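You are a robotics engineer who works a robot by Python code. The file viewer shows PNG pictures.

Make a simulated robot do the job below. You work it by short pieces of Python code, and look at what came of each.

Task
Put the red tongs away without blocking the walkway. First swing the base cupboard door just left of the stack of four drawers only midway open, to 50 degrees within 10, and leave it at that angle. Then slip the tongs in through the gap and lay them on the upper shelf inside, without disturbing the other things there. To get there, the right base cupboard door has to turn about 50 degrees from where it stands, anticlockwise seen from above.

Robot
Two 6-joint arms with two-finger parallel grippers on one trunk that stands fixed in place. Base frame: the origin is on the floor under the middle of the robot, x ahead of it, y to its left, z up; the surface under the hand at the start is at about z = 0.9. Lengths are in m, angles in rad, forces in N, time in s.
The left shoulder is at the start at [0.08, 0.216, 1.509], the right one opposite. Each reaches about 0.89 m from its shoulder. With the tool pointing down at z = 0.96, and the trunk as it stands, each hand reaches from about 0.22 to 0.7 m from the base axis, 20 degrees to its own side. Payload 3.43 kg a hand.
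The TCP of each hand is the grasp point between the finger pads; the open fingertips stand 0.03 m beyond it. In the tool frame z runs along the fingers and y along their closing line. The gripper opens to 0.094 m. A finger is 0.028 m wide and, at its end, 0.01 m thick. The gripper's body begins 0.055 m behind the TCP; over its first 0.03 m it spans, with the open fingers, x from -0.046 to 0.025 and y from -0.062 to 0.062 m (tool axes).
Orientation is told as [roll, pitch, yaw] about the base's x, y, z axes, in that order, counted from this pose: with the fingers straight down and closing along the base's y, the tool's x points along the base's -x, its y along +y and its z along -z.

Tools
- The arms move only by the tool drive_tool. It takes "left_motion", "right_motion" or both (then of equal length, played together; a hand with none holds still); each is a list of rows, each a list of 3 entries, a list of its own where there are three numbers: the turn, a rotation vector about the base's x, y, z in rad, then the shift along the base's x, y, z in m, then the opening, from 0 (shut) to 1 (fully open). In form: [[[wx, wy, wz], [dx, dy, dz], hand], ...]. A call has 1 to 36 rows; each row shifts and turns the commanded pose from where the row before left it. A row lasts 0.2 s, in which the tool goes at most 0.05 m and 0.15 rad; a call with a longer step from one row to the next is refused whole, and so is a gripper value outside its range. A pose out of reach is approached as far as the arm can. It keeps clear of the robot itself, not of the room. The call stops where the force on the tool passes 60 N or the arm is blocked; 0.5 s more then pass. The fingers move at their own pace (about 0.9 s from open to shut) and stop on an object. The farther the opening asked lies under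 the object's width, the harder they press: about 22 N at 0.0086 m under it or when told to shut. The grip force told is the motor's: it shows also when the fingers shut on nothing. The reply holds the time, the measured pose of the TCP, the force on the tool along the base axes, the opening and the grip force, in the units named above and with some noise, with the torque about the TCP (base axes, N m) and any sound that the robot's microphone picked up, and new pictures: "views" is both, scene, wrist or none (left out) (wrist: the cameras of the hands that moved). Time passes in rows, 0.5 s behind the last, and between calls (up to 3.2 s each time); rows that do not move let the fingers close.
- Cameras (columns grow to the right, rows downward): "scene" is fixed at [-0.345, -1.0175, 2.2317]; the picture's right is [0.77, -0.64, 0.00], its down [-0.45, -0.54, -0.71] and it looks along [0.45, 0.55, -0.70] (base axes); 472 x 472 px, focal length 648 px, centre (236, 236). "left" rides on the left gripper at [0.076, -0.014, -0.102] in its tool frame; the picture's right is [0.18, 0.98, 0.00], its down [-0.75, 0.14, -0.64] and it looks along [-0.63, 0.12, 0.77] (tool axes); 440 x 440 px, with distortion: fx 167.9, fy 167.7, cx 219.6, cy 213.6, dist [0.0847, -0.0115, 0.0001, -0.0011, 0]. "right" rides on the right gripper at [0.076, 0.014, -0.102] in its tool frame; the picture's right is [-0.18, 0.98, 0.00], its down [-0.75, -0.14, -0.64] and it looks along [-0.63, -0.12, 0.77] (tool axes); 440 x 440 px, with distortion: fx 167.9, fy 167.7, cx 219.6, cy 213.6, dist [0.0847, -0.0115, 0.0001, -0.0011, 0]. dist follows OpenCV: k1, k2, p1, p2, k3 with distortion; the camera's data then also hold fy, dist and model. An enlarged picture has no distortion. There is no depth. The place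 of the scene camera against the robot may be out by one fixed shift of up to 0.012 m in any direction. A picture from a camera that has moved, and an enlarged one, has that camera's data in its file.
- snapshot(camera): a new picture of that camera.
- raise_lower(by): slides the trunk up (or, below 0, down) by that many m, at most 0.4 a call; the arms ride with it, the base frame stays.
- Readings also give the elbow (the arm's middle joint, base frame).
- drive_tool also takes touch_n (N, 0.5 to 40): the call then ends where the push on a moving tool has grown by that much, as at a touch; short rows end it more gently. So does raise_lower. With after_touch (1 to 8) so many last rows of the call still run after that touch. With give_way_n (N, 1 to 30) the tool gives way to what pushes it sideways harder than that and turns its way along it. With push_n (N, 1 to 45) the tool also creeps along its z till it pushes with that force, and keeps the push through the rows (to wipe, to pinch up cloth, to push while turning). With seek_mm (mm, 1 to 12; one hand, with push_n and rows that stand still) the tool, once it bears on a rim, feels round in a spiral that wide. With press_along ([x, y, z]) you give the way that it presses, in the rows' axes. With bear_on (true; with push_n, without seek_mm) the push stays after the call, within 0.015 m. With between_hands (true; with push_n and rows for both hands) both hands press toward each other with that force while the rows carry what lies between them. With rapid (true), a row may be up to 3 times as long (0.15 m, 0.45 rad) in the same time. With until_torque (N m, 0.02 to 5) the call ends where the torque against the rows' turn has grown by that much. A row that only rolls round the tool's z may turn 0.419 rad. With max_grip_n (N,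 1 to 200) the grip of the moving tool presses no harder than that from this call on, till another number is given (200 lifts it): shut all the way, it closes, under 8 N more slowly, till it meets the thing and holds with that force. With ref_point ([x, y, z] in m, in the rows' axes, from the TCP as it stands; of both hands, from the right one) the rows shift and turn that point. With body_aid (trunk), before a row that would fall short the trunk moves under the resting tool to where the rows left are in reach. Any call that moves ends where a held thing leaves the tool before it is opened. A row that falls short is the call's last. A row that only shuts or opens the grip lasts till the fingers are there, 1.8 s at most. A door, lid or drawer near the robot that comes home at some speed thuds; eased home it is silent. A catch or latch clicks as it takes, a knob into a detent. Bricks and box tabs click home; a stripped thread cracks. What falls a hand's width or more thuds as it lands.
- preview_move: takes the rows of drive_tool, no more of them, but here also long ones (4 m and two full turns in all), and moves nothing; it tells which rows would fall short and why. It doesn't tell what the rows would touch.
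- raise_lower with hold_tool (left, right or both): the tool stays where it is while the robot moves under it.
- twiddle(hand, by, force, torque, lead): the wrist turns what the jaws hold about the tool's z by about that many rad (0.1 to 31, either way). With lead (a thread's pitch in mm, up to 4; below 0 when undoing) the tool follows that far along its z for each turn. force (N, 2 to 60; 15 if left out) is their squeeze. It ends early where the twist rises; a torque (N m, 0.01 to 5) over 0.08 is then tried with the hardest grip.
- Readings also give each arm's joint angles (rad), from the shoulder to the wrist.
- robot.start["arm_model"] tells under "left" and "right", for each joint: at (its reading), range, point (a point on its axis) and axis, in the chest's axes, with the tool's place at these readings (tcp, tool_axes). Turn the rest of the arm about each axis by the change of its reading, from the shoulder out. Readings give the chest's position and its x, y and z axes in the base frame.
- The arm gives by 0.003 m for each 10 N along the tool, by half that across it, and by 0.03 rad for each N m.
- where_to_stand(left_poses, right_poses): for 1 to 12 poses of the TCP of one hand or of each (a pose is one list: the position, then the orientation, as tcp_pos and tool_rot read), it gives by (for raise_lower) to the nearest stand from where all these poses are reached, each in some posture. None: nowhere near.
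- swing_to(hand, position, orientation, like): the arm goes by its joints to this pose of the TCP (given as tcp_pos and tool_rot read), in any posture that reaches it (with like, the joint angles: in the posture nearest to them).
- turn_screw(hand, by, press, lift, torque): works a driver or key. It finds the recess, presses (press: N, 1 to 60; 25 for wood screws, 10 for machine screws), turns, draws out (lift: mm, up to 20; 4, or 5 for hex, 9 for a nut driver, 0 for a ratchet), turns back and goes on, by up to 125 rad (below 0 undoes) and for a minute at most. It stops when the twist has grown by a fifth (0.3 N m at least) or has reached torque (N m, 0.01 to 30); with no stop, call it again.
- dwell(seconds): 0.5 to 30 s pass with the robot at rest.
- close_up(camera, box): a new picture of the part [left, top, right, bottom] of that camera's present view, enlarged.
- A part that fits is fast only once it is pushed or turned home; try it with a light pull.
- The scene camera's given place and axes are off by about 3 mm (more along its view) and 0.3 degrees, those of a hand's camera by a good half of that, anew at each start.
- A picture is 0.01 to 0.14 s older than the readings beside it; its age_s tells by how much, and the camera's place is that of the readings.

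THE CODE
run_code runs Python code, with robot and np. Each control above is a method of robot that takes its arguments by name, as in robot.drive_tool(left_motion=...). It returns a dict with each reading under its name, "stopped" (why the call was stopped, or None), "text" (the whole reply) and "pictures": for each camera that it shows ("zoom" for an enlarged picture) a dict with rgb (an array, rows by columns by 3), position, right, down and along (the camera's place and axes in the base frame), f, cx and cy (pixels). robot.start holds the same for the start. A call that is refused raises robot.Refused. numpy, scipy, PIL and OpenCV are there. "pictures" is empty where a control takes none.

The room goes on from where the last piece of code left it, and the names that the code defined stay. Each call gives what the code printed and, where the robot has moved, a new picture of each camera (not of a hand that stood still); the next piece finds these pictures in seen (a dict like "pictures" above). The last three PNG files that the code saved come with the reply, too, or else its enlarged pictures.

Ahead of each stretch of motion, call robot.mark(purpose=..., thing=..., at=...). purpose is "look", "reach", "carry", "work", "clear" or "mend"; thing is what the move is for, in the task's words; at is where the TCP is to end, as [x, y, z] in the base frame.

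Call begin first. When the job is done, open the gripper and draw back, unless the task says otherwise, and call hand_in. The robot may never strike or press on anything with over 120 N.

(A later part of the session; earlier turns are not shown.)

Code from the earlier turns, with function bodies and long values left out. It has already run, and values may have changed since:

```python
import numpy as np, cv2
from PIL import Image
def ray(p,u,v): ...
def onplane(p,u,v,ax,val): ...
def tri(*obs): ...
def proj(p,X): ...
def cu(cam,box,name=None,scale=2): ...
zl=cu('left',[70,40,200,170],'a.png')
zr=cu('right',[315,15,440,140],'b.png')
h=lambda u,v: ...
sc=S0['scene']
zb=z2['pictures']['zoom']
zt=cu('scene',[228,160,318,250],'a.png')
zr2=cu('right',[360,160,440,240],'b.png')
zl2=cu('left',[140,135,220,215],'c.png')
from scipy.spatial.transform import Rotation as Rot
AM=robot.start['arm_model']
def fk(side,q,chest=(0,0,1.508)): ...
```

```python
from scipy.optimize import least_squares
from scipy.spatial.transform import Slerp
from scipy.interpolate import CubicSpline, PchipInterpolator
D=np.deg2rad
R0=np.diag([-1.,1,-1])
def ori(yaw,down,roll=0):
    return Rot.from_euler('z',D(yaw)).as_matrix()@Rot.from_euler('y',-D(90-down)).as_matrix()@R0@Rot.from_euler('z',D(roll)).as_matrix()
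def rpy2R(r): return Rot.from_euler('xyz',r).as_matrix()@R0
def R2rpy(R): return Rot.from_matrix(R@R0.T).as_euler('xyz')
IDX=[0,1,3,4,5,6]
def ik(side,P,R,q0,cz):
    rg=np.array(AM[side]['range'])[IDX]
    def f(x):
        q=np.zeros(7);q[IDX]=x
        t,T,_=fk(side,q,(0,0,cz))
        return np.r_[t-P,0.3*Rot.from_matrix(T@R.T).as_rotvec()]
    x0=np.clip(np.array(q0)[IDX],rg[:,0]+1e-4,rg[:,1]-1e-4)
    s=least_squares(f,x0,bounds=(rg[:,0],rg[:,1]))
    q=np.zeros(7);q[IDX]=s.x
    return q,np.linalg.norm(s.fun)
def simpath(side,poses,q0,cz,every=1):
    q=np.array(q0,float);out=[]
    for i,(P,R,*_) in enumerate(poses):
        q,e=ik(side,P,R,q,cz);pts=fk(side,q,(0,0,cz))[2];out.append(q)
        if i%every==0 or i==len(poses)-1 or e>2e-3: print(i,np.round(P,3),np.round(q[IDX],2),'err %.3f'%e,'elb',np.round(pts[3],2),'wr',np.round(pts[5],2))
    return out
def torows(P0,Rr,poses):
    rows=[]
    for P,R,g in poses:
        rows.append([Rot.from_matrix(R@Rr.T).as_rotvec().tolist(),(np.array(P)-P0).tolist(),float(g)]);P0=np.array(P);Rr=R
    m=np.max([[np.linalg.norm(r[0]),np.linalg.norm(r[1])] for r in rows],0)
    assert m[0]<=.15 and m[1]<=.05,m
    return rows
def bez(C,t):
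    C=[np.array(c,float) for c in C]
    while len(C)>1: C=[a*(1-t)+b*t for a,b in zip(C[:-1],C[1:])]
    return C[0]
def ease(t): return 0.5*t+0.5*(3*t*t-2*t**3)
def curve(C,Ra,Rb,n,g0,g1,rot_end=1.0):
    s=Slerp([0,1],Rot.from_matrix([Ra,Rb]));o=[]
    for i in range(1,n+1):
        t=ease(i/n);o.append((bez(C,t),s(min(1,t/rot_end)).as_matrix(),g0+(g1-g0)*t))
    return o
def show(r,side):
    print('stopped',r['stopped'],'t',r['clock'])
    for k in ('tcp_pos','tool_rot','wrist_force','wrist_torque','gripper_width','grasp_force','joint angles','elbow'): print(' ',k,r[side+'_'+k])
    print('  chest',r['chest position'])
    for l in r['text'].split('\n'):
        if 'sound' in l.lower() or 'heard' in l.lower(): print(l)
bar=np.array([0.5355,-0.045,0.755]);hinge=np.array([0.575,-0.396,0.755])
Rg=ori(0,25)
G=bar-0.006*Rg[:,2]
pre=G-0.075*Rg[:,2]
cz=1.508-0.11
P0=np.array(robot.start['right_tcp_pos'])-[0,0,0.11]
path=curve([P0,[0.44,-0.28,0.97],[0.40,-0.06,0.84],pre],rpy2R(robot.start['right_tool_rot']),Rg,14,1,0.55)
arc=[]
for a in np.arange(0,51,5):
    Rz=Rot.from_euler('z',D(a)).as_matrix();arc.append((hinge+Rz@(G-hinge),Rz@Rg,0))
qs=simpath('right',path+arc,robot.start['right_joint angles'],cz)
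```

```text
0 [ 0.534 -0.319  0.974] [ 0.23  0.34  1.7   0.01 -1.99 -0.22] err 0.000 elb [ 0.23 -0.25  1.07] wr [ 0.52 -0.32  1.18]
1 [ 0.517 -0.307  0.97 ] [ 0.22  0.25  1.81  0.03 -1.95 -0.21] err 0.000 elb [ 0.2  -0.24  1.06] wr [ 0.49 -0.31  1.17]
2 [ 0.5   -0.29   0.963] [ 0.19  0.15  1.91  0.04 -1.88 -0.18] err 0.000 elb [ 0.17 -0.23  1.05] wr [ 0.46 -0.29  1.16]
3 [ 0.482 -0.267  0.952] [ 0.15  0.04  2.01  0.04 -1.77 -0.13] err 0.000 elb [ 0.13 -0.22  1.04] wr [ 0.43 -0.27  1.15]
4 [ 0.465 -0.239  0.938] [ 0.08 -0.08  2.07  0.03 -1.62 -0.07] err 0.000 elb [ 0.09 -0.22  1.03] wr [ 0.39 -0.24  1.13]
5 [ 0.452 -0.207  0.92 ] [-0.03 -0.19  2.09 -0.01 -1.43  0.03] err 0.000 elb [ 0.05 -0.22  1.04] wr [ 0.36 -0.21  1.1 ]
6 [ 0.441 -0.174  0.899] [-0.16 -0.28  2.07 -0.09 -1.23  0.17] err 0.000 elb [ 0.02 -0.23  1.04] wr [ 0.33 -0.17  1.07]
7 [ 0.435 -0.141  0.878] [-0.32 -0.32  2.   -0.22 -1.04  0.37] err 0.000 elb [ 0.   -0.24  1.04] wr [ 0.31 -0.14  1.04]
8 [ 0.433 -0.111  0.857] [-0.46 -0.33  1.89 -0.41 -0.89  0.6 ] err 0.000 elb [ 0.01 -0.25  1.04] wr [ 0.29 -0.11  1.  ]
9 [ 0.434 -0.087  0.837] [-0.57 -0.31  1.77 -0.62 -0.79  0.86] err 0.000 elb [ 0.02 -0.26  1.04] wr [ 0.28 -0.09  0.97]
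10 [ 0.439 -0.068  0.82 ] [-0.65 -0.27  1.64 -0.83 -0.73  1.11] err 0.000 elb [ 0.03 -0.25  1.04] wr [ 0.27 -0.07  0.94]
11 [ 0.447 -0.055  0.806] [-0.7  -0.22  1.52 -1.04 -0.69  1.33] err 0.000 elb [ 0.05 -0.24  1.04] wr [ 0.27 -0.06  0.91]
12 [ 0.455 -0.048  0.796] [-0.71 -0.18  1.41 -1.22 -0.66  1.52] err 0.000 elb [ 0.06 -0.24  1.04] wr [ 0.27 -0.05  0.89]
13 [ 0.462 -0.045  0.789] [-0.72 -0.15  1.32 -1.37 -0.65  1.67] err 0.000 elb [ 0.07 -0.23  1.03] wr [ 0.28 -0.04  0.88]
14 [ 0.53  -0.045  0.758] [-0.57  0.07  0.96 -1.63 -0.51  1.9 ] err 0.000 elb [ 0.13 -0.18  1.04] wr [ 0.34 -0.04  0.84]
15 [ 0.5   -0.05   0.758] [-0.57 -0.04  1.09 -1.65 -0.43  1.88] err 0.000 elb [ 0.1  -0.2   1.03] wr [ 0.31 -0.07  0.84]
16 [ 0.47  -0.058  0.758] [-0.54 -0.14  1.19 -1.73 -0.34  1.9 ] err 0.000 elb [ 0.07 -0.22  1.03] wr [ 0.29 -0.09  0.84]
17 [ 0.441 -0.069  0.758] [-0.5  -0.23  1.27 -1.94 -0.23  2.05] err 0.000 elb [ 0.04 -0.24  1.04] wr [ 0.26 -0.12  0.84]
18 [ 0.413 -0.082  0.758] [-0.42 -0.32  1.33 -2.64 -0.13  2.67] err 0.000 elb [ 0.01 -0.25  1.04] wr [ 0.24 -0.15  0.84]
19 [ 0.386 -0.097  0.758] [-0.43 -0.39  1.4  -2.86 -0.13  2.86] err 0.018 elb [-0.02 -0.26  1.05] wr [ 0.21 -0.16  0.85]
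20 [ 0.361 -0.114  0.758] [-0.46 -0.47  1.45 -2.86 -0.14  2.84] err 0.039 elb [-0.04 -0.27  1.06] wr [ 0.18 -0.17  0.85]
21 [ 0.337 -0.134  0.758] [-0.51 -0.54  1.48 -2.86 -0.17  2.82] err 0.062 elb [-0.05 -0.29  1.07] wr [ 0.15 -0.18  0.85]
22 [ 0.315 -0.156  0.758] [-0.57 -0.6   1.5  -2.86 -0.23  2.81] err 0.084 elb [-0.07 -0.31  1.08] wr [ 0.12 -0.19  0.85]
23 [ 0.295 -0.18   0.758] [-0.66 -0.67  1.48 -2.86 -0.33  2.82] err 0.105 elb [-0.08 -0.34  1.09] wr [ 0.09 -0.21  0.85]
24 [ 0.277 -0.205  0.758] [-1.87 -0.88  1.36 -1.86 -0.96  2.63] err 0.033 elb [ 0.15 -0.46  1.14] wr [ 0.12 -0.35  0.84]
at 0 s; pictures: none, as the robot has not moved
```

```python
bar=np.array([0.5355,-0.045,0.765]);hinge=np.array([0.575,-0.396,0.765])
for yaw0,dn in ((10,40),(0,40)):
    print(yaw0,dn)
    Rg=ori(yaw0,dn)
    G=bar-0.008*Rg[:,2]
    pre=G-0.06*Rg[:,2]
    path=curve([P0,[0.45,-0.28,0.98],[0.43,-0.07,0.87],pre],rpy2R(robot.start['right_tool_rot']),Rg,13,1,0.5)
    arc=[]
    for a in np.arange(0,51,5):
        Rz=Rot.from_euler('z',D(a)).as_matrix();arc.append((hinge+Rz@(G-hinge),Rz@Rg,0))
    qs=simpath('right',path+arc,robot.start['right_joint angles'],cz)
def handpts(P,R,g):
    w=g*0.047
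    L=[[x,y,z] for x in(-.014,.014) for y in(-w-.01,-w,w,w+.01) for z in(.03,.015,0)]
    L+=[[x,y,z] for x in(-.016,.016) for y in(-w-.02,w+.02) for z in(-.01,-.03,-.05)]
    L+=[[x,y,z] for x in(-.046,.025) for y in(-.064,0,.064) for z in(-.055,-.08,-.11)]
    L+=[[x,y,z] for x in(.065,.11) for y in(-.04,.04) for z in(-.09,-.135)]
    return P+np.array(L)@R.T
Rg=ori(10,40);G=bar-0.010*Rg[:,2];pre=G-0.06*Rg[:,2]
path=curve([P0,[0.45,-0.28,0.98],[0.43,-0.07,0.87],pre],rpy2R(robot.start['right_tool_rot']),Rg,13,1,0.5)
for P,R,g in path+[(G,Rg,.5)]:
    H=handpts(P,R,g)
    dc=np.hypot(np.maximum(0.535-H[:,0],0),np.maximum(np.maximum(H[:,2]-0.902,0.86-H[:,2]),0)).min()
    print(P,'counter %.3f'%dc,'maxx %.3f'%H[:,0].max())
```

```text
10 40
0 [ 0.534 -0.318  0.975] [ 0.23  0.35  1.69  0.01 -2.   -0.23] err 0.000 elb [ 0.23 -0.25  1.07] wr [ 0.53 -0.32  1.18]
1 [ 0.518 -0.305  0.973] [ 0.22  0.27  1.8   0.03 -1.97 -0.22] err 0.000 elb [ 0.21 -0.24  1.06] wr [ 0.5  -0.31  1.18]
2 [ 0.502 -0.286  0.967] [ 0.19  0.18  1.9   0.05 -1.92 -0.2 ] err 0.000 elb [ 0.18 -0.23  1.05] wr [ 0.47 -0.29  1.17]
3 [ 0.486 -0.261  0.958] [ 0.14  0.08  1.98  0.06 -1.84 -0.16] err 0.000 elb [ 0.14 -0.22  1.04] wr [ 0.44 -0.27  1.16]
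4 [ 0.472 -0.23   0.944] [ 0.07 -0.02  2.04  0.06 -1.71 -0.11] err 0.000 elb [ 0.11 -0.22  1.04] wr [ 0.41 -0.24  1.14]
5 [ 0.462 -0.196  0.926] [-0.03 -0.11  2.06  0.04 -1.55 -0.04] err 0.000 elb [ 0.08 -0.22  1.03] wr [ 0.38 -0.21  1.12]
6 [ 0.456 -0.161  0.907] [-0.15 -0.18  2.04 -0.01 -1.38  0.05] err 0.000 elb [ 0.05 -0.22  1.04] wr [ 0.36 -0.17  1.09]
7 [ 0.455 -0.129  0.886] [-0.26 -0.22  1.98 -0.07 -1.2   0.16] err 0.000 elb [ 0.04 -0.23  1.04] wr [ 0.35 -0.14  1.06]
8 [ 0.457 -0.101  0.865] [-0.36 -0.23  1.89 -0.14 -1.04  0.27] err 0.000 elb [ 0.04 -0.23  1.04] wr [ 0.34 -0.12  1.03]
9 [ 0.462 -0.08   0.846] [-0.43 -0.22  1.8  -0.23 -0.89  0.37] err 0.000 elb [ 0.04 -0.23  1.04] wr [ 0.33 -0.1   1.  ]
10 [ 0.469 -0.066  0.83 ] [-0.47 -0.2   1.7  -0.31 -0.77  0.46] err 0.000 elb [ 0.05 -0.23  1.04] wr [ 0.33 -0.09  0.98]
11 [ 0.477 -0.058  0.818] [-0.49 -0.18  1.62 -0.39 -0.67  0.53] err 0.000 elb [ 0.05 -0.23  1.04] wr [ 0.33 -0.08  0.96]
12 [ 0.484 -0.054  0.809] [-0.49 -0.16  1.55 -0.45 -0.59  0.59] err 0.000 elb [ 0.06 -0.23  1.03] wr [ 0.33 -0.08  0.94]
13 [ 0.529 -0.046  0.77 ] [-0.45  0.    1.25 -0.5  -0.45  0.64] err 0.000 elb [ 0.11 -0.2   1.04] wr [ 0.37 -0.07  0.9 ]
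14 [ 0.499 -0.051  0.77 ] [-0.43 -0.09  1.35 -0.33 -0.42  0.41] err 0.000 elb [ 0.08 -0.21  1.03] wr [ 0.35 -0.09  0.9 ]
15 [ 0.469 -0.059  0.77 ] [-0.4  -0.18  1.44 -0.11 -0.39  0.13] err 0.000 elb [ 0.05 -0.23  1.03] wr [ 0.32 -0.11  0.9 ]
16 [ 0.44 -0.07  0.77] [-0.35 -0.26  1.5   0.18 -0.38 -0.22] err 0.000 elb [ 0.03 -0.23  1.04] wr [ 0.3  -0.14  0.9 ]
17 [ 0.413 -0.083  0.77 ] [-0.27 -0.33  1.56  0.49 -0.42 -0.62] err 0.000 elb [ 0.   -0.24  1.04] wr [ 0.28 -0.16  0.9 ]
18 [ 0.386 -0.098  0.77 ] [-0.15 -0.39  1.6   0.76 -0.51 -1.  ] err 0.000 elb [-0.02 -0.23  1.05] wr [ 0.26 -0.19  0.9 ]
19 [ 0.361 -0.116  0.77 ] [ 0.01 -0.44  1.63  0.92 -0.68 -1.3 ] err 0.000 elb [-0.04 -0.21  1.05] wr [ 0.24 -0.22  0.9 ]
20 [ 0.337 -0.135  0.77 ] [ 0.21 -0.47  1.64  0.98 -0.89 -1.53] err 0.000 elb [-0.05 -0.19  1.06] wr [ 0.23 -0.25  0.9 ]
21 [ 0.315 -0.157  0.77 ] [ 0.43 -0.47  1.65  0.96 -1.12 -1.72] err 0.000 elb [-0.04 -0.16  1.06] wr [ 0.21 -0.28  0.9 ]
22 [ 0.295 -0.181  0.77 ] [ 0.64 -0.45  1.63  0.9  -1.35 -1.89] err 0.000 elb [-0.02 -0.14  1.06] wr [ 0.21 -0.31  0.9 ]
23 [ 0.278 -0.206  0.77 ] [ 0.81 -0.41  1.61  0.82 -1.54 -2.03] err 0.000 elb [ 0.   -0.14  1.05] wr [ 0.2  -0.34  0.9 ]
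0 40
0 [ 0.534 -0.318  0.975] [ 0.23  0.35  1.69  0.01 -2.   -0.22] err 0.000 elb [ 0.23 -0.25  1.07] wr [ 0.53 -0.32  1.18]
1 [ 0.518 -0.305  0.973] [ 0.21  0.27  1.8   0.02 -1.97 -0.2 ] err 0.000 elb [ 0.21 -0.24  1.06] wr [ 0.5  -0.31  1.18]
2 [ 0.502 -0.286  0.967] [ 0.18  0.18  1.9   0.03 -1.92 -0.17] err 0.000 elb [ 0.18 -0.23  1.05] wr [ 0.47 -0.29  1.17]
3 [ 0.486 -0.261  0.958] [ 0.12  0.08  1.99  0.03 -1.83 -0.11] err 0.000 elb [ 0.14 -0.22  1.04] wr [ 0.44 -0.26  1.16]
4 [ 0.472 -0.23   0.944] [ 0.04 -0.03  2.04  0.01 -1.71 -0.04] err 0.000 elb [ 0.11 -0.22  1.03] wr [ 0.41 -0.23  1.14]
5 [ 0.462 -0.195  0.926] [-0.07 -0.11  2.06 -0.03 -1.55  0.06] err 0.000 elb [ 0.08 -0.22  1.03] wr [ 0.38 -0.2   1.12]
6 [ 0.456 -0.16   0.907] [-0.19 -0.18  2.03 -0.09 -1.39  0.19] err 0.000 elb [ 0.05 -0.22  1.03] wr [ 0.36 -0.16  1.09]
7 [ 0.454 -0.127  0.886] [-0.32 -0.21  1.97 -0.18 -1.23  0.34] err 0.000 elb [ 0.04 -0.23  1.04] wr [ 0.35 -0.13  1.06]
8 [ 0.456 -0.098  0.865] [-0.43 -0.21  1.88 -0.29 -1.09  0.49] err 0.000 elb [ 0.04 -0.23  1.04] wr [ 0.33 -0.1   1.03]
9 [ 0.461 -0.075  0.846] [-0.52 -0.19  1.77 -0.4  -0.97  0.64] err 0.000 elb [ 0.05 -0.23  1.04] wr [ 0.33 -0.08  1.  ]
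10 [ 0.469 -0.059  0.83 ] [-0.57 -0.17  1.67 -0.51 -0.88  0.77] err 0.000 elb [ 0.06 -0.23  1.03] wr [ 0.32 -0.06  0.98]
11 [ 0.476 -0.05   0.818] [-0.6  -0.14  1.58 -0.61 -0.8   0.88] err 0.000 elb [ 0.07 -0.22  1.03] wr [ 0.32 -0.05  0.96]
12 [ 0.483 -0.045  0.809] [-0.61 -0.12  1.51 -0.7  -0.74  0.97] err 0.000 elb [ 0.07 -0.22  1.03] wr [ 0.33 -0.04  0.94]
13 [ 0.529 -0.045  0.77 ] [-0.53  0.03  1.22 -0.77 -0.59  1.03] err 0.000 elb [ 0.12 -0.19  1.04] wr [ 0.37 -0.04  0.9 ]
14 [ 0.499 -0.05   0.77 ] [-0.52 -0.07  1.33 -0.68 -0.54  0.9 ] err 0.000 elb [ 0.09 -0.21  1.03] wr [ 0.34 -0.06  0.9 ]
15 [ 0.469 -0.058  0.77 ] [-0.51 -0.16  1.42 -0.57 -0.48  0.73] err 0.000 elb [ 0.06 -0.23  1.03] wr [ 0.31 -0.09  0.9 ]
16 [ 0.44  -0.069  0.77 ] [-0.47 -0.25  1.5  -0.4  -0.42  0.51] err 0.000 elb [ 0.03 -0.24  1.04] wr [ 0.29 -0.11  0.9 ]
17 [ 0.412 -0.082  0.77 ] [-0.41 -0.34  1.56 -0.13 -0.36  0.16] err 0.000 elb [ 0.   -0.25  1.04] wr [ 0.26 -0.14  0.9 ]
18 [ 0.385 -0.097  0.77 ] [-0.31 -0.41  1.61  0.29 -0.35 -0.36] err 0.000 elb [-0.03 -0.25  1.05] wr [ 0.24 -0.16  0.9 ]
19 [ 0.36  -0.115  0.77 ] [-0.15 -0.47  1.65  0.72 -0.43 -0.92] err 0.000 elb [-0.05 -0.24  1.06] wr [ 0.22 -0.19  0.9 ]
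20 [ 0.336 -0.135  0.77 ] [ 0.07 -0.52  1.67  0.95 -0.64 -1.32] err 0.000 elb [-0.07 -0.21  1.06] wr [ 0.21 -0.22  0.9 ]
21 [ 0.314 -0.156  0.77 ] [ 0.35 -0.53  1.68  1.   -0.91 -1.6 ] err 0.000 elb [-0.06 -0.16  1.07] wr [ 0.19 -0.26  0.9 ]
22 [ 0.295 -0.18   0.77 ] [ 0.63 -0.52  1.67  0.95 -1.19 -1.81] err 0.000 elb [-0.04 -0.13  1.06] wr [ 0.18 -0.29  0.9 ]
23 [ 0.277 -0.205  0.77 ] [ 0.85 -0.47  1.65  0.87 -1.43 -1.97] err 0.000 elb [-0.01 -0.12  1.06] wr [ 0.18 -0.33  0.9 ]
[ 0.5342 -0.3181  0.975 ] counter 0.043 maxx 0.578
[ 0.5184 -0.3053  0.9728] counter 0.042 maxx 0.560
[ 0.5017 -0.2862  0.9673] counter 0.040 maxx 0.540
[ 0.4859 -0.2608  0.9576] counter 0.039 maxx 0.521
[ 0.4724 -0.2301  0.9439] counter 0.041 maxx 0.503
[ 0.4623 -0.1961  0.9266] counter 0.045 maxx 0.490
[ 0.4562 -0.1615  0.9068] counter 0.048 maxx 0.487
[ 0.4543 -0.1292  0.8859] counter 0.048 maxx 0.487
[ 0.4561 -0.1015  0.8656] counter 0.046 maxx 0.490
[ 0.4611 -0.0802  0.8469] counter 0.047 maxx 0.496
[ 0.4681 -0.0659  0.8311] counter 0.051 maxx 0.504
[ 0.4758 -0.0578  0.8187] counter 0.053 maxx 0.513
[ 0.4827 -0.0543  0.81  ] counter 0.053 maxx 0.520
[ 0.528  -0.0463  0.7714] counter 0.020 maxx 0.565
at 0 s; pictures: none, as the robot has not moved
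```

```python
robot.mark(purpose='reach',thing='handle of the right base cupboard door',at=G.tolist())
r=robot.raise_lower(by=-0.11)
show(r,'right');print(r['left_tcp_pos'])
P0=np.array(r['right_tcp_pos']);Ra=rpy2R(r['right_tool_rot'])
path=curve([P0,[0.45,-0.28,0.98],[0.43,-0.07,0.87],pre],Ra,Rg,13,1,0.5)
rows=torows(P0,Ra,path)
pv=robot.preview_move(right_motion=rows);print(pv['text'])
```

```text
stopped None t 1.9
  tcp_pos [0.5478, -0.3256, 0.9762]
  tool_rot [0.0, -0.001, 0.001]
  wrist_force [-0.3, 0.1, 0.3]
  wrist_torque [0.0, 0.03, 0.0]
  gripper_width 0.0941
  grasp_force 0.1
  joint angles [0.23, 0.408, 0.0, 1.6, 0.0, -2.009, -0.23]
  elbow [0.2525, -0.257, 1.0826]
  chest [-0.0003, 0.0006, 1.3985]
[0.5631, 0.1692, 0.9761]
every row is in reach
at 2 s; pictures: scene, right, left
```

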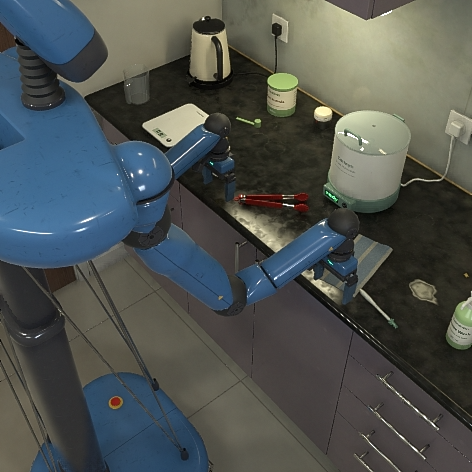

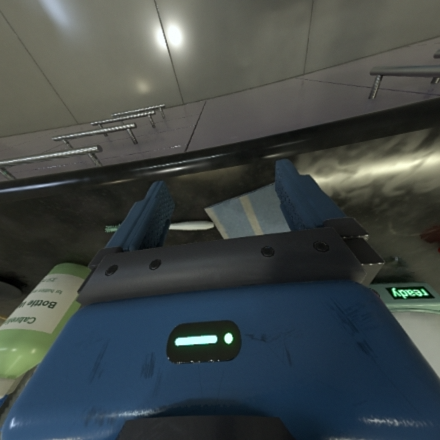

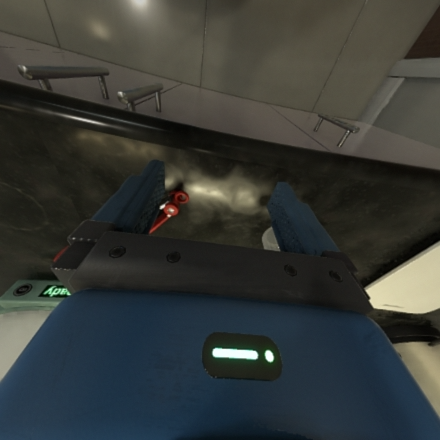

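```python
S1=dict(seen)
r=robot.drive_tool(right_motion=rows,views='wrist');show(r,'right')
p=r['pictures']['right']
im=cv2.resize(p['rgb'],None,fx=2,fy=2,interpolation=cv2.INTER_CUBIC)
for u,v in proj(p,np.array([[0.5355,-0.045,z] for z in (0.663,0.69,0.73,0.765,0.807,0.832)]+[[0.572,-0.045,0.69]])):
    cv2.circle(im,(int(u*2+.5),int(v*2+.5)),3,(255,0,0),-1)
Image.fromarray(im).save('a.png')
```

```text
stopped None t 5.3
  tcp_pos [0.4838, -0.0568, 0.8103]
  tool_rot [0.005, -0.874, 0.171]
  wrist_force [0.1, 0.2, -1.1]
  wrist_torque [-0.01, -0.02, -0.02]
  gripper_width 0.0461
  grasp_force 0.0
  joint angles [-0.49, -0.168, 0.0, 1.555, -0.443, -0.586, 0.586]
  elbow [0.0567, -0.2263, 1.0351]
  chest [-0.0003, 0.0006, 1.3985]
at 5 s; pictures: scene, right, a.png
```

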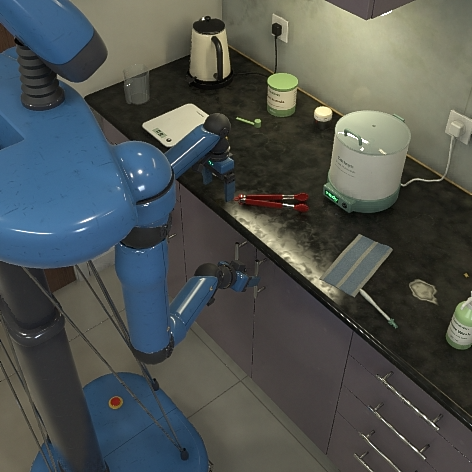

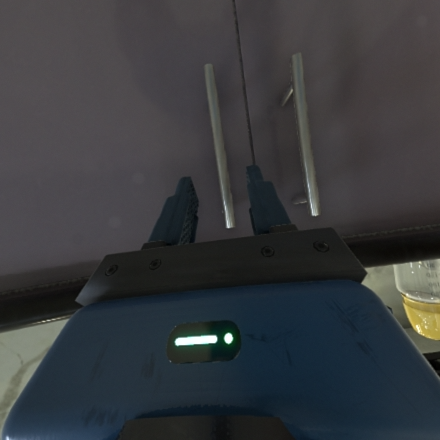

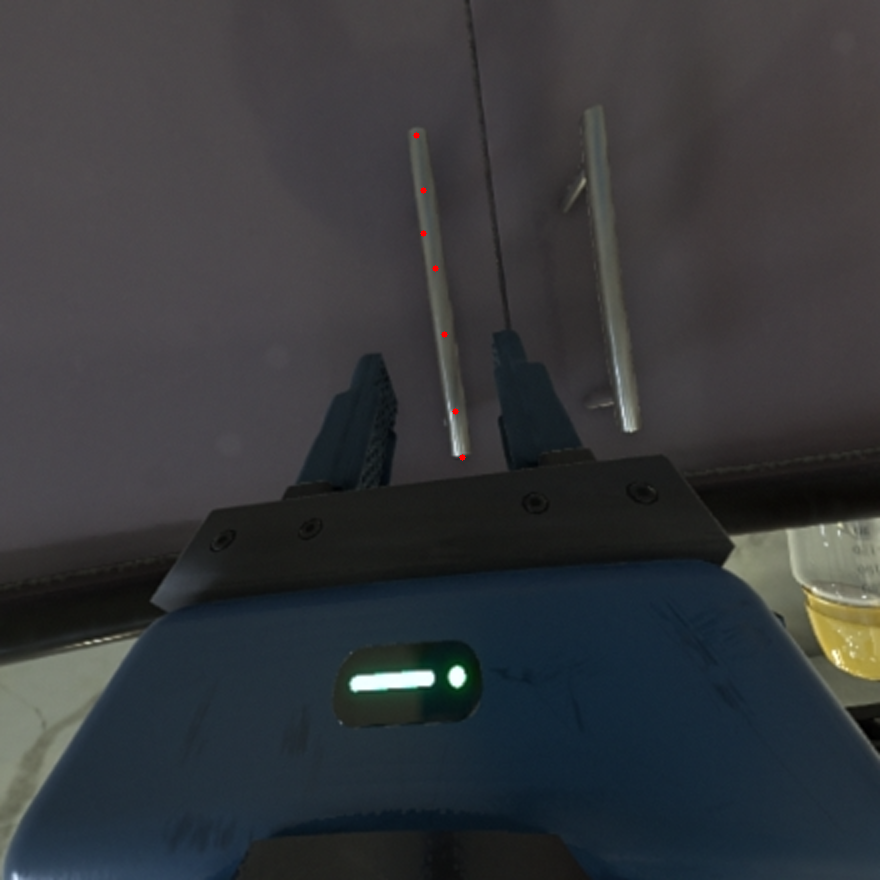

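```python
s=robot.snapshot(camera='right');print({k:v for k,v in s.items() if k.startswith('right_t')})
st=s if 'right_tcp_pos' in s else r
Pc=np.array(st['right_tcp_pos']) if st is s else pre
path=[(Pc+(G-Pc)*t,Rg,g) for t,g in ((.3,.5),(.65,.46),(.9,.42),(1,.38),(1,0))]
r=robot.drive_tool(right_motion=torows(Pc,Rg,path),views='wrist');show(r,'right')
```

```text
{}
stopped None t 7.4
  tcp_pos [0.53, -0.0461, 0.7711]
  tool_rot [0.003, -0.874, 0.173]
  wrist_force [-0.4, 2.8, -0.2]
  wrist_torque [0.02, 0.05, 0.13]
  gripper_width 0.0163
  grasp_force 22.4
  joint angles [-0.45, -0.002, 0.0, 1.255, -0.501, -0.447, 0.639]
  elbow [0.1154, -0.2003, 1.0371]
  chest [-0.0, 0.0011, 1.3984]
at 7 s; pictures: scene, right
```

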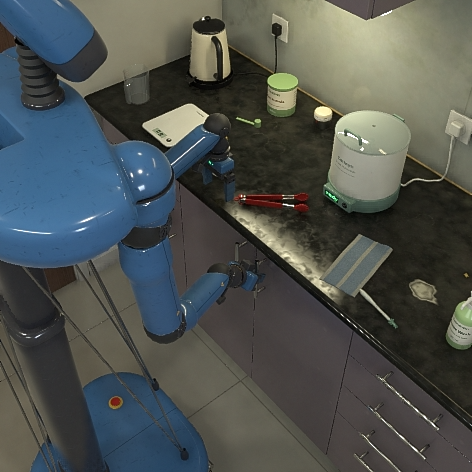

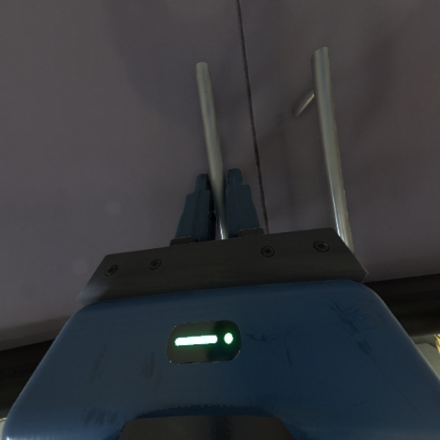

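```python
Gm=np.array(r['right_tcp_pos'])
hinge=np.array([0.578,-0.395,0.77])
def arcpose(a,hg,G0):
    Rz=Rot.from_euler('z',D(a)).as_matrix();return (hg+Rz@(G0-hg),Rz@Rg,0)
robot.mark(purpose='work',thing='right base cupboard door',at=arcpose(50,hinge,Gm)[0].tolist())
path=[arcpose(a,hinge,Gm) for a in (0.6,1.8,3.5,5.5,8,10.5,13,15.5,18,20)]
r=robot.drive_tool(right_motion=torows(Gm,Rg,path),give_way_n=12,views='none');show(r,'right');print(path[-1][0]);print(r['text'][:400])
```

```text
stopped None t 9.8
  tcp_pos [0.4132, -0.0824, 0.7699]
  tool_rot [0.004, -0.867, 0.523]
  wrist_force [-1.0, 3.4, 0.4]
  wrist_torque [0.0, -0.04, 0.02]
  gripper_width 0.0163
  grasp_force 21.9
  joint angles [-0.267, -0.332, 0.0, 1.564, 0.496, -0.428, -0.627]
  elbow [-0.0029, -0.2375, 1.0439]
  chest [-0.0005, 0.0007, 1.3985]
[ 0.4136 -0.0836  0.7711]
clock: 9.8
left_tcp_pos: [0.5618, 0.1686, 0.9756]
left_tool_rot: [0.001, -0.001, -0.001]
left_wrist_force: [0.2, 0.8, 0.6]
left_wrist_torque: [0.01, -0.01, 0.01]
left_gripper_width: 0.0939
left_grasp_force: 0.1
left_joint angles: [-0.096, 0.417, 0.0, 1.585, 0.0, -2.002, 0.096]
left_elbow: [0.2608, 0.1966, 1.0805]
right_tcp_pos: [0.4132, -0.0824, 0.7699]
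right_tool_rot: [0.004, -0.867, 0.523]
right
at 10 s; pictures: scene, right
```

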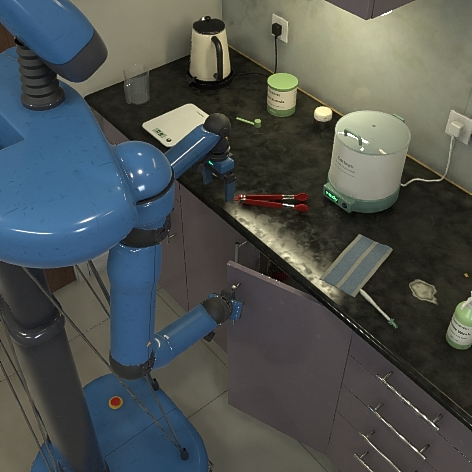

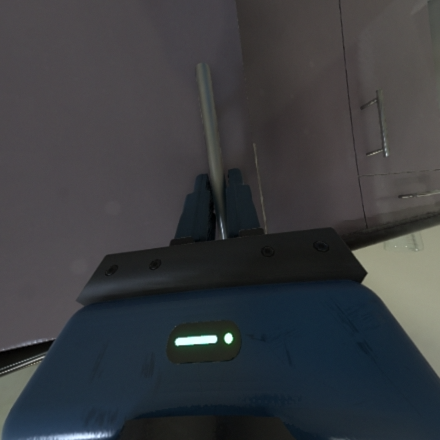

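```python
Pa,Ra,_=arcpose(20,hinge,Gm)
path=[arcpose(a,hinge,Gm) for a in (22,24.5,27,29.5,32,34.5,37,39.5,42,44.3,46.3,48,49.3,50)]
r=robot.drive_tool(right_motion=torows(Pa,Ra,path),give_way_n=12,views='none');show(r,'right');print(path[-1][0])
zd=cu('scene',[160,220,360,420],'a.png')
zl3=cu('left',[0,0,200,200],'b.png')
```

```text
stopped None t 11.9
  tcp_pos [0.3235, -0.1486, 0.77]
  tool_rot [0.0, -0.873, 0.843]
  wrist_force [-3.2, 4.0, 0.6]
  wrist_torque [0.04, 0.02, 0.11]
  gripper_width 0.0163
  grasp_force 22.2
  joint angles [0.351, -0.469, 0.0, 1.646, 0.974, -1.038, -1.66]
  elbow [-0.0418, -0.1697, 1.06]
  chest [0.0001, 0.0014, 1.3987]
[ 0.2799 -0.2075  0.7711]
at 12 s; pictures: scene, right, a.png, b.png
```

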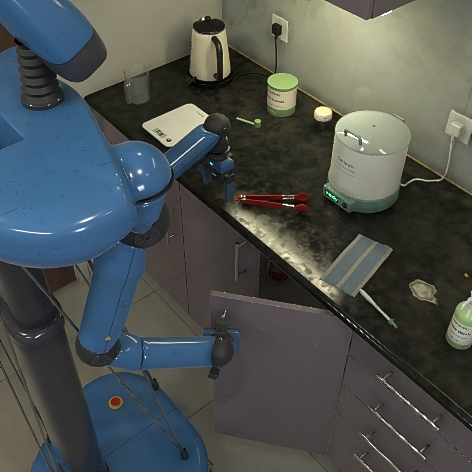

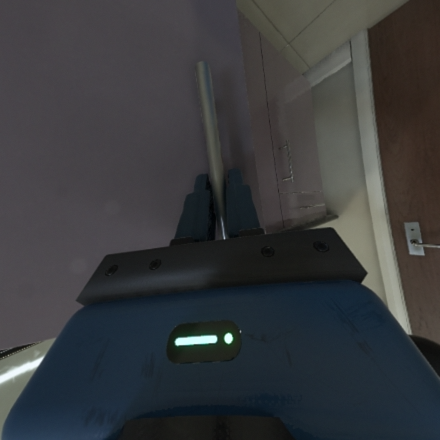

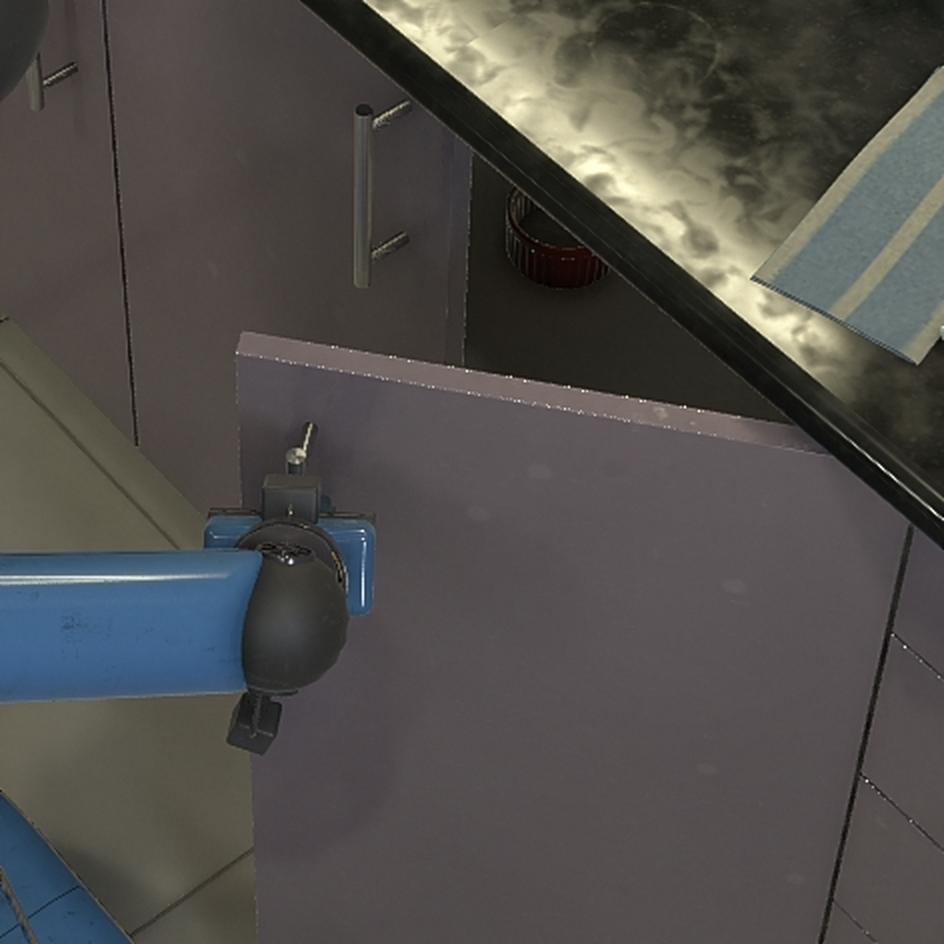

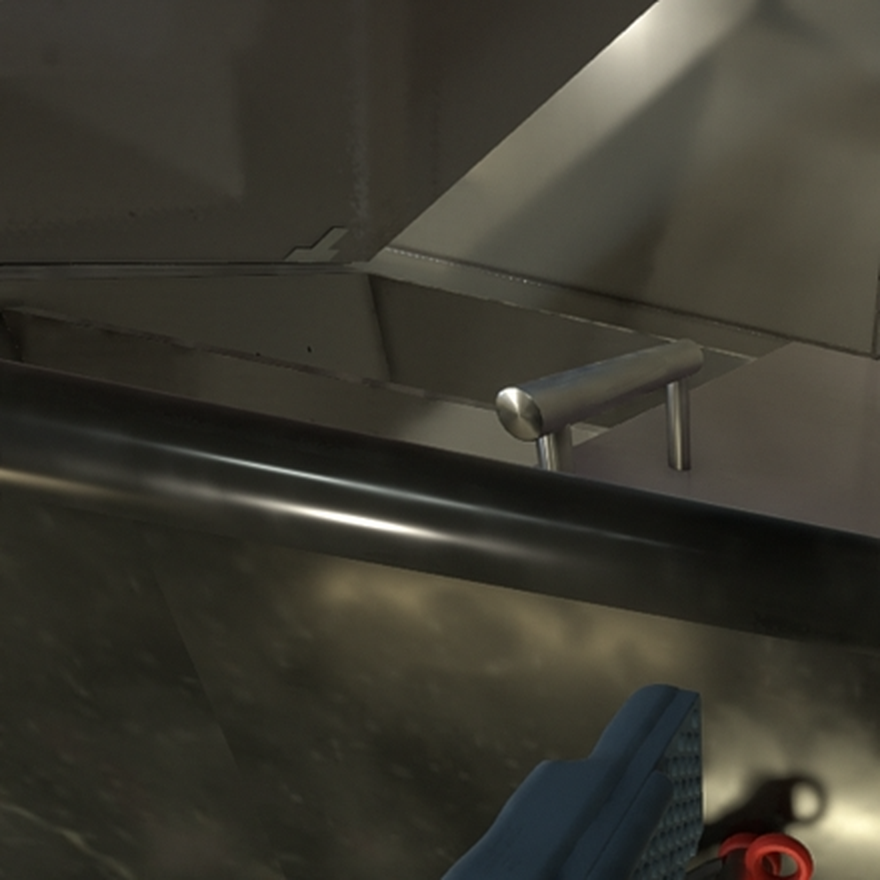

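```python
print(r['text'])
Pc=np.array(r['right_tcp_pos']);Rc=rpy2R(r['right_tool_rot'])
ang=lambda P:np.rad2deg(np.arctan2(*(P-hinge)[1::-1])-np.arctan2(*(Gm-hinge)[1::-1]))
print(ang(Pc),np.linalg.norm((Pc-hinge)[:2]),np.linalg.norm((Gm-hinge)[:2]))
path=[arcpose(a,hinge,Gm) for a in (40,42,44.3,46.3,48,49.3,50)]
print(robot.preview_move(right_motion=torows(Pc,Rc,path))['text'])
```

```text
clock: 11.9
left_tcp_pos: [0.5615, 0.1691, 0.9756]
left_tool_rot: [0.001, -0.001, -0.001]
left_wrist_force: [-0.1, -0.1, -0.9]
left_wrist_torque: [-0.02, 0.02, 0.0]
left_gripper_width: 0.0939
left_grasp_force: 0.1
left_joint angles: [-0.096, 0.417, 0.0, 1.585, 0.0, -2.0, 0.096]
left_elbow: [0.2608, 0.1966, 1.0805]
right_tcp_pos: [0.3235, -0.1486, 0.77]
right_tool_rot: [0.0, -0.873, 0.843]
right_wrist_force: [-3.2, 4.0, 0.6]
right_wrist_torque: [0.04, 0.02, 0.11]
right_gripper_width: 0.0163
right_grasp_force: 22.2
right_joint angles: [0.351, -0.469, 0.0, 1.646, 0.974, -1.038, -1.66]
right_elbow: [-0.0418, -0.1697, 1.06]
right hand out of reach, approached as far as the arm can: row 8 (row 8: the arm would meet the robot's body; short by 0.009 m and 0.035 rad)
right joints allow a turn about the tool's z of: [4.538, -1.222]
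trunk travel left (down, up): [-0.73, 0.11]
chest position: [0.0001, 0.0014, 1.3987]
chest axes: [[1.0, 0.0, 0.0002], [0.0, 1.0, -0.0004], [-0.0002, 0.0004, 1.0]]
38.09313592540979 0.35423609358731356 0.35218632852511467
right hand would fall short: row 1, 2, 3, 4, 5, 6, 7 (row 1: the arm would meet the robot's body; short by 0.012 m and 0.035 rad; the last pose is in reach with the trunk moved by 0.1 m; with body_aid the robot looks for a place from which the rows are in reach)
at 12 s; pictures: scene
```

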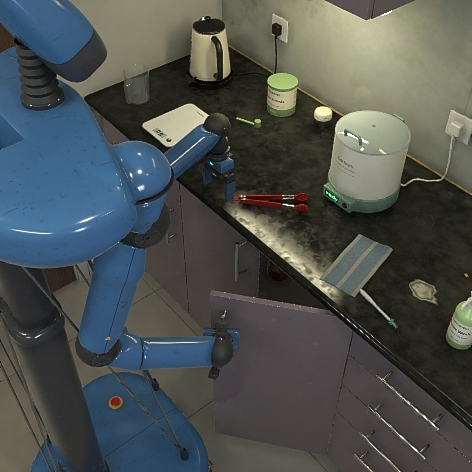

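```python
barG=np.array([0.5355,-0.045,Gm[2]])
def arcpose2(a,extra):
    Rz=Rot.from_euler('z',D(a)).as_matrix();Re=Rot.from_euler('z',D(extra)).as_matrix()
    P=barG+Re@(Gm-barG)
    return (hinge+Rz@(P-hinge)+off,Rz@Re@Rg,0)
off=np.zeros(3);off=Pc-arcpose2(38.1,0)[0];print(off)
for ex in (-35,-25,-12,6,10,15,20,25):
    path=[arcpose2(38.1+11.9*t,ex*min(1,t*1.4)) for t in np.linspace(0,1,11)[1:]]
    print(ex,robot.preview_move(right_motion=torows(Pc,Rc,path))['text'][:200])
    simpath('right',path,r['right_joint angles'],1.3987,every=4)
```

```text
[-0.0014  0.0015 -0.0011]
-35 right hand would fall short: row 1, 2, 3, 4, 5, 6, 7, 8, 9, 10 (row 1: the arm would meet the robot's body; short by 0.007 m and 0.07 rad; no clear posture reaches the last pose from here; it does wit
0 [ 0.318 -0.154  0.77 ] [ 0.36 -0.5   1.66  0.99 -0.99 -1.64] err 0.000 elb [-0.05 -0.17  1.06] wr [ 0.21 -0.26  0.9 ]
4 [ 0.298 -0.174  0.77 ] [ 0.42 -0.61  1.7   1.04 -0.8  -1.59] err 0.000 elb [-0.08 -0.14  1.08] wr [ 0.16 -0.25  0.9 ]
8 [ 0.28  -0.197  0.77 ] [ 0.67 -0.64  1.71  1.05 -0.9  -1.71] err 0.000 elb [-0.07 -0.1   1.09] wr [ 0.14 -0.26  0.9 ]
9 [ 0.276 -0.204  0.77 ] [ 0.79 -0.64  1.71  1.02 -1.01 -1.78] err 0.000 elb [-0.05 -0.08  1.09] wr [ 0.13 -0.27  0.9 ]
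-25 right hand would fall short: row 1, 2, 3, 4, 5, 6, 7, 8, 9, 10 (row 1: the arm would meet the robot's body; short by 0.007 m and 0.052 rad; no clear posture reaches the last pose from here; it does wi
0 [ 0.318 -0.154  0.77 ] [ 0.37 -0.49  1.65  0.98 -1.02 -1.66] err 0.000 elb [-0.05 -0.17  1.06] wr [ 0.21 -0.27  0.9 ]
4 [ 0.298 -0.175  0.77 ] [ 0.52 -0.57  1.69  1.01 -0.98 -1.69] err 0.000 elb [-0.06 -0.13  1.07] wr [ 0.17 -0.27  0.9 ]
8 [ 0.281 -0.198  0.77 ] [ 0.78 -0.58  1.69  0.97 -1.14 -1.82] err 0.000 elb [-0.04 -0.1   1.08] wr [ 0.15 -0.29  0.9 ]
9 [ 0.277 -0.204  0.77 ] [ 0.86 -0.57  1.69  0.95 -1.21 -1.87] err 0.000 elb [-0.03 -0.09  1.07] wr [ 0.15 -0.29  0.9 ]
-12 right hand would fall short: row 1, 2, 3, 4, 5, 6, 7, 8, 9, 10 (row 1: the arm would meet the robot's body; short by 0.007 m and 0.017 rad; no clear posture reaches the last pose from here; it does wi
0 [ 0.318 -0.154  0.77 ] [ 0.39 -0.48  1.65  0.97 -1.05 -1.68] err 0.000 elb [-0.04 -0.16  1.06] wr [ 0.21 -0.27  0.9 ]
4 [ 0.299 -0.176  0.77 ] [ 0.58 -0.51  1.66  0.96 -1.17 -1.79] err 0.000 elb [-0.04 -0.14  1.06] wr [ 0.19 -0.29  0.9 ]
8 [ 0.281 -0.199  0.77 ] [ 0.81 -0.5   1.66  0.9  -1.35 -1.92] err 0.000 elb [-0.02 -0.11  1.06] wr [ 0.17 -0.31  0.9 ]
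9 [ 0.277 -0.205  0.77 ] [ 0.85 -0.48  1.65  0.88 -1.4  -1.96] err 0.000 elb [-0.01 -0.11  1.06] wr [ 0.17 -0.32  0.9 ]
6 right hand would fall short: row 1, 2, 3, 4, 5, 6, 7, 8, 9, 10 (row 1: the arm would meet the robot's body; short by 0.007 m and 0.035 rad; the last pose is in reach with the trunk moved by 0.1 m; wit
0 [ 0.319 -0.154  0.77 ] [ 0.4  -0.46  1.64  0.96 -1.1  -1.71] err 0.000 elb [-0.04 -0.17  1.06] wr [ 0.22 -0.27  0.9 ]
4 [ 0.3   -0.176  0.77 ] [ 0.6  -0.42  1.62  0.9  -1.37 -1.89] err 0.000 elb [-0.01 -0.15  1.05] wr [ 0.22 -0.31  0.9 ]
8 [ 0.283 -0.2    0.77 ] [ 0.75 -0.37  1.59  0.82 -1.56 -2.04] err 0.000 elb [ 0.01 -0.15  1.05] wr [ 0.22 -0.34  0.9 ]
9 [ 0.279 -0.206  0.77 ] [ 0.78 -0.36  1.58  0.8  -1.6  -2.07] err 0.000 elb [ 0.01 -0.15  1.05] wr [ 0.22 -0.35  0.9 ]
10 right hand would fall short: row 1, 2, 3, 4, 5, 6, 7, 8, 9, 10 (row 1: the arm would meet the robot's body; short by 0.007 m and 0.035 rad; the last pose is in reach with the trunk moved by 0.1 m; wit
0 [ 0.319 -0.154  0.77 ] [ 0.41 -0.46  1.64  0.96 -1.11 -1.72] err 0.000 elb [-0.04 -0.17  1.06] wr [ 0.22 -0.28  0.9 ]
4 [ 0.3   -0.177  0.77 ] [ 0.6  -0.4   1.6   0.88 -1.4  -1.91] err 0.000 elb [-0.01 -0.15  1.05] wr [ 0.22 -0.31  0.9 ]
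8 [ 0.283 -0.2    0.77 ] [ 0.73 -0.35  1.57  0.8  -1.6  -2.07] err 0.000 elb [ 0.01 -0.16  1.05] wr [ 0.23 -0.35  0.9 ]
9 [ 0.279 -0.206  0.77 ] [ 0.76 -0.34  1.56  0.78 -1.64 -2.1 ] err 0.000 elb [ 0.02 -0.16  1.04] wr [ 0.23 -0.35  0.9 ]
15 right hand would fall short: row 1, 2, 3, 4, 5, 6, 7, 8, 9, 10 (row 1: the arm would meet the robot's body; short by 0.007 m and 0.052 rad; the last pose is in reach with the trunk moved by 0.05 m; wi
0 [ 0.319 -0.154  0.77 ] [ 0.41 -0.45  1.63  0.96 -1.13 -1.72] err 0.000 elb [-0.04 -0.17  1.06] wr [ 0.22 -0.28  0.9 ]
4 [ 0.3   -0.177  0.77 ] [ 0.59 -0.38  1.59  0.87 -1.45 -1.94] err 0.000 elb [-0.   -0.16  1.05] wr [ 0.23 -0.32  0.9 ]
8 [ 0.284 -0.2    0.77 ] [ 0.7  -0.31  1.54  0.78 -1.65 -2.1 ] err 0.000 elb [ 0.02 -0.17  1.04] wr [ 0.24 -0.35  0.9 ]
9 [ 0.28  -0.207  0.77 ] [ 0.73 -0.3   1.54  0.76 -1.68 -2.13] err 0.000 elb [ 0.03 -0.17  1.04] wr [ 0.24 -0.36  0.9 ]
20 right hand would fall short: row 1, 2, 3, 4, 5, 6, 7, 8, 9, 10 (row 1: the arm would meet the robot's body; short by 0.007 m and 0.07 rad; the last pose is in reach with the trunk moved by 0.05 m; wit
0 [ 0.319 -0.154  0.77 ] [ 0.41 -0.45  1.63  0.96 -1.14 -1.73] err 0.000 elb [-0.03 -0.17  1.06] wr [ 0.22 -0.28  0.9 ]
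4 [ 0.301 -0.177  0.77 ] [ 0.58 -0.35  1.57  0.85 -1.49 -1.97] err 0.000 elb [ 0.   -0.17  1.05] wr [ 0.24 -0.32  0.9 ]
8 [ 0.284 -0.201  0.77 ] [ 0.67 -0.28  1.52  0.75 -1.69 -2.13] err 0.000 elb [ 0.03 -0.17  1.04] wr [ 0.25 -0.35  0.9 ]
9 [ 0.28  -0.207  0.77 ] [ 0.7  -0.27  1.51  0.74 -1.73 -2.17] err 0.000 elb [ 0.03 -0.18  1.04] wr [ 0.25 -0.36  0.9 ]
25 right hand would fall short: row 1, 2, 3, 4, 5, 6, 7, 8, 9, 10 (row 1: the arm would meet the robot's body; short by 0.007 m and 0.07 rad; another posture of the arm reaches the last pose; with body_a
0 [ 0.319 -0.154  0.77 ] [ 0.42 -0.45  1.63  0.95 -1.15 -1.74] err 0.000 elb [-0.03 -0.17  1.06] wr [ 0.22 -0.28  0.9 ]
4 [ 0.301 -0.177  0.77 ] [ 0.57 -0.33  1.56  0.84 -1.53 -1.99] err 0.000 elb [ 0.01 -0.17  1.04] wr [ 0.25 -0.33  0.9 ]
8 [ 0.285 -0.201  0.77 ] [ 0.64 -0.25  1.49  0.73 -1.74 -2.17] err 0.000 elb [ 0.04 -0.18  1.04] wr [ 0.27 -0.36  0.9 ]
9 [ 0.281 -0.207  0.77 ] [ 0.67 -0.24  1.49  0.71 -1.76 -2.2 ] err 0.000 elb [ 0.04 -0.18  1.04] wr [ 0.27 -0.36  0.9 ]
at 12 s; pictures: scene
```

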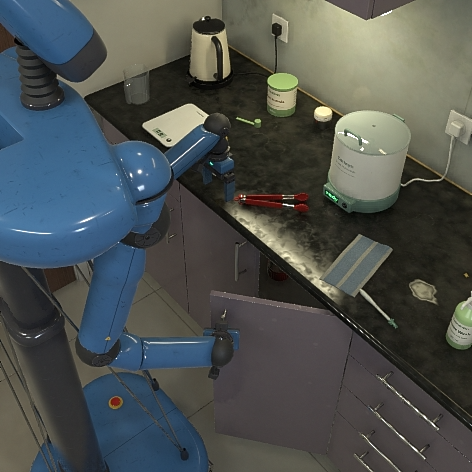

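```python
pl=lambda P,R,*_:list(map(float,np.r_[P,R2rpy(R)]))
for ex in (0,8):
    poses=[arcpose2(38.1+11.9*t,ex*t) for t in np.linspace(0,1,7)]
    print(ex,robot.where_to_stand(right_poses=[pl(*p) for p in poses])['text'])
    Pe,Re,_=poses[-1]
    ret=[(Pe+d,Re) for d in ([-0.012,-0.022,0.025],[-0.02,-0.05,0.05],[-0.015,-0.1,0.08],[0,-0.2,0.11])]
    print(ex,robot.where_to_stand(right_poses=[pl(*p) for p in poses+ret])['text'])
    simpath('right',poses+ret,r['right_joint angles'],1.5)
```

```text
0 by: 0.1
0 by: None
0 [ 0.324 -0.149  0.77 ] [ 0.35 -0.28  1.12  1.19 -0.87 -2.02] err 0.000 elb [ 0.02 -0.19  1.14] wr [ 0.22 -0.27  0.9 ]
1 [ 0.315 -0.158  0.77 ] [ 0.43 -0.28  1.12  1.13 -0.96 -2.06] err 0.000 elb [ 0.02 -0.19  1.14] wr [ 0.21 -0.28  0.9 ]
2 [ 0.307 -0.167  0.77 ] [ 0.52 -0.27  1.11  1.08 -1.04 -2.11] err 0.000 elb [ 0.03 -0.19  1.14] wr [ 0.21 -0.29  0.9 ]
3 [ 0.299 -0.176  0.77 ] [ 0.6  -0.26  1.1   1.02 -1.11 -2.16] err 0.000 elb [ 0.03 -0.18  1.14] wr [ 0.21 -0.3   0.9 ]
4 [ 0.292 -0.186  0.77 ] [ 0.68 -0.25  1.1   0.97 -1.18 -2.2 ] err 0.000 elb [ 0.04 -0.18  1.14] wr [ 0.2  -0.32  0.9 ]
5 [ 0.285 -0.196  0.77 ] [ 0.75 -0.23  1.08  0.91 -1.25 -2.25] err 0.000 elb [ 0.04 -0.18  1.14] wr [ 0.2  -0.33  0.9 ]
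6 [ 0.278 -0.206  0.77 ] [ 0.81 -0.21  1.07  0.86 -1.31 -2.3 ] err 0.000 elb [ 0.05 -0.19  1.14] wr [ 0.2  -0.34  0.9 ]
7 [ 0.266 -0.228  0.795] [ 0.94 -0.25  1.21  0.78 -1.45 -2.29] err 0.000 elb [ 0.05 -0.17  1.14] wr [ 0.19 -0.36  0.93]
8 [ 0.258 -0.256  0.82 ] [ 1.05 -0.25  1.31  0.72 -1.59 -2.29] err 0.000 elb [ 0.05 -0.17  1.14] wr [ 0.18 -0.39  0.95]
9 [ 0.263 -0.306  0.85 ] [ 1.14 -0.18  1.36  0.69 -1.73 -2.27] err 0.000 elb [ 0.07 -0.19  1.14] wr [ 0.18 -0.44  0.98]
10 [ 0.278 -0.406  0.88 ] [ 1.22  0.05  1.22  0.66 -1.86 -2.27] err 0.000 elb [ 0.1  -0.27  1.14] wr [ 0.2  -0.54  1.01]
8 by: 0.1
8 by: 0.1
0 [ 0.324 -0.149  0.77 ] [ 0.35 -0.28  1.12  1.19 -0.87 -2.02] err 0.000 elb [ 0.02 -0.19  1.14] wr [ 0.22 -0.27  0.9 ]
1 [ 0.315 -0.158  0.77 ] [ 0.44 -0.27  1.11  1.12 -0.98 -2.07] err 0.000 elb [ 0.03 -0.19  1.14] wr [ 0.22 -0.28  0.9 ]
2 [ 0.307 -0.167  0.77 ] [ 0.53 -0.25  1.1   1.05 -1.07 -2.13] err 0.000 elb [ 0.03 -0.19  1.14] wr [ 0.22 -0.3   0.9 ]
3 [ 0.3   -0.176  0.77 ] [ 0.6  -0.23  1.08  0.99 -1.16 -2.18] err 0.000 elb [ 0.04 -0.19  1.14] wr [ 0.22 -0.31  0.9 ]
4 [ 0.293 -0.186  0.77 ] [ 0.67 -0.21  1.07  0.92 -1.24 -2.24] err 0.000 elb [ 0.05 -0.19  1.14] wr [ 0.22 -0.32  0.9 ]
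5 [ 0.286 -0.196  0.77 ] [ 0.72 -0.19  1.05  0.87 -1.31 -2.29] err 0.000 elb [ 0.06 -0.19  1.14] wr [ 0.22 -0.34  0.9 ]
6 [ 0.279 -0.206  0.77 ] [ 0.77 -0.16  1.02  0.81 -1.37 -2.34] err 0.000 elb [ 0.06 -0.2   1.14] wr [ 0.22 -0.35  0.9 ]
7 [ 0.267 -0.228  0.795] [ 0.89 -0.2   1.17  0.74 -1.51 -2.34] err 0.000 elb [ 0.06 -0.19  1.14] wr [ 0.21 -0.37  0.93]
8 [ 0.259 -0.256  0.82 ] [ 1.   -0.21  1.27  0.68 -1.65 -2.34] err 0.000 elb [ 0.06 -0.18  1.14] wr [ 0.2  -0.4   0.95]
9 [ 0.264 -0.306  0.85 ] [ 1.08 -0.14  1.32  0.64 -1.79 -2.33] err 0.000 elb [ 0.07 -0.2   1.14] wr [ 0.21 -0.45  0.98]
10 [ 0.279 -0.406  0.88 ] [ 1.17  0.1   1.16  0.61 -1.9  -2.35] err 0.000 elb [ 0.11 -0.28  1.14] wr [ 0.22 -0.55  1.01]
at 12 s; pictures: scene
```

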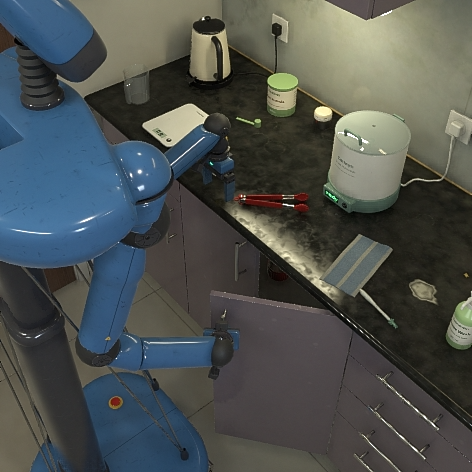

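```python
def gam(p,name,g=0.55,scale=2):
    im=(255*(p['rgb']/255.)**g).astype(np.uint8);im=Image.fromarray(im);im.resize((im.width*scale,im.height*scale),Image.LANCZOS).save(name)
zl4=cu('left',[0,35,80,115]);gam(zl4,'a.png')
zl5=cu('left',[70,45,150,125]);gam(zl5,'b.png')
zs2=cu('scene',[245,235,335,325]);gam(zs2,'c.png')
```

```text
at 12 s; pictures: a.png, b.png, c.png
```

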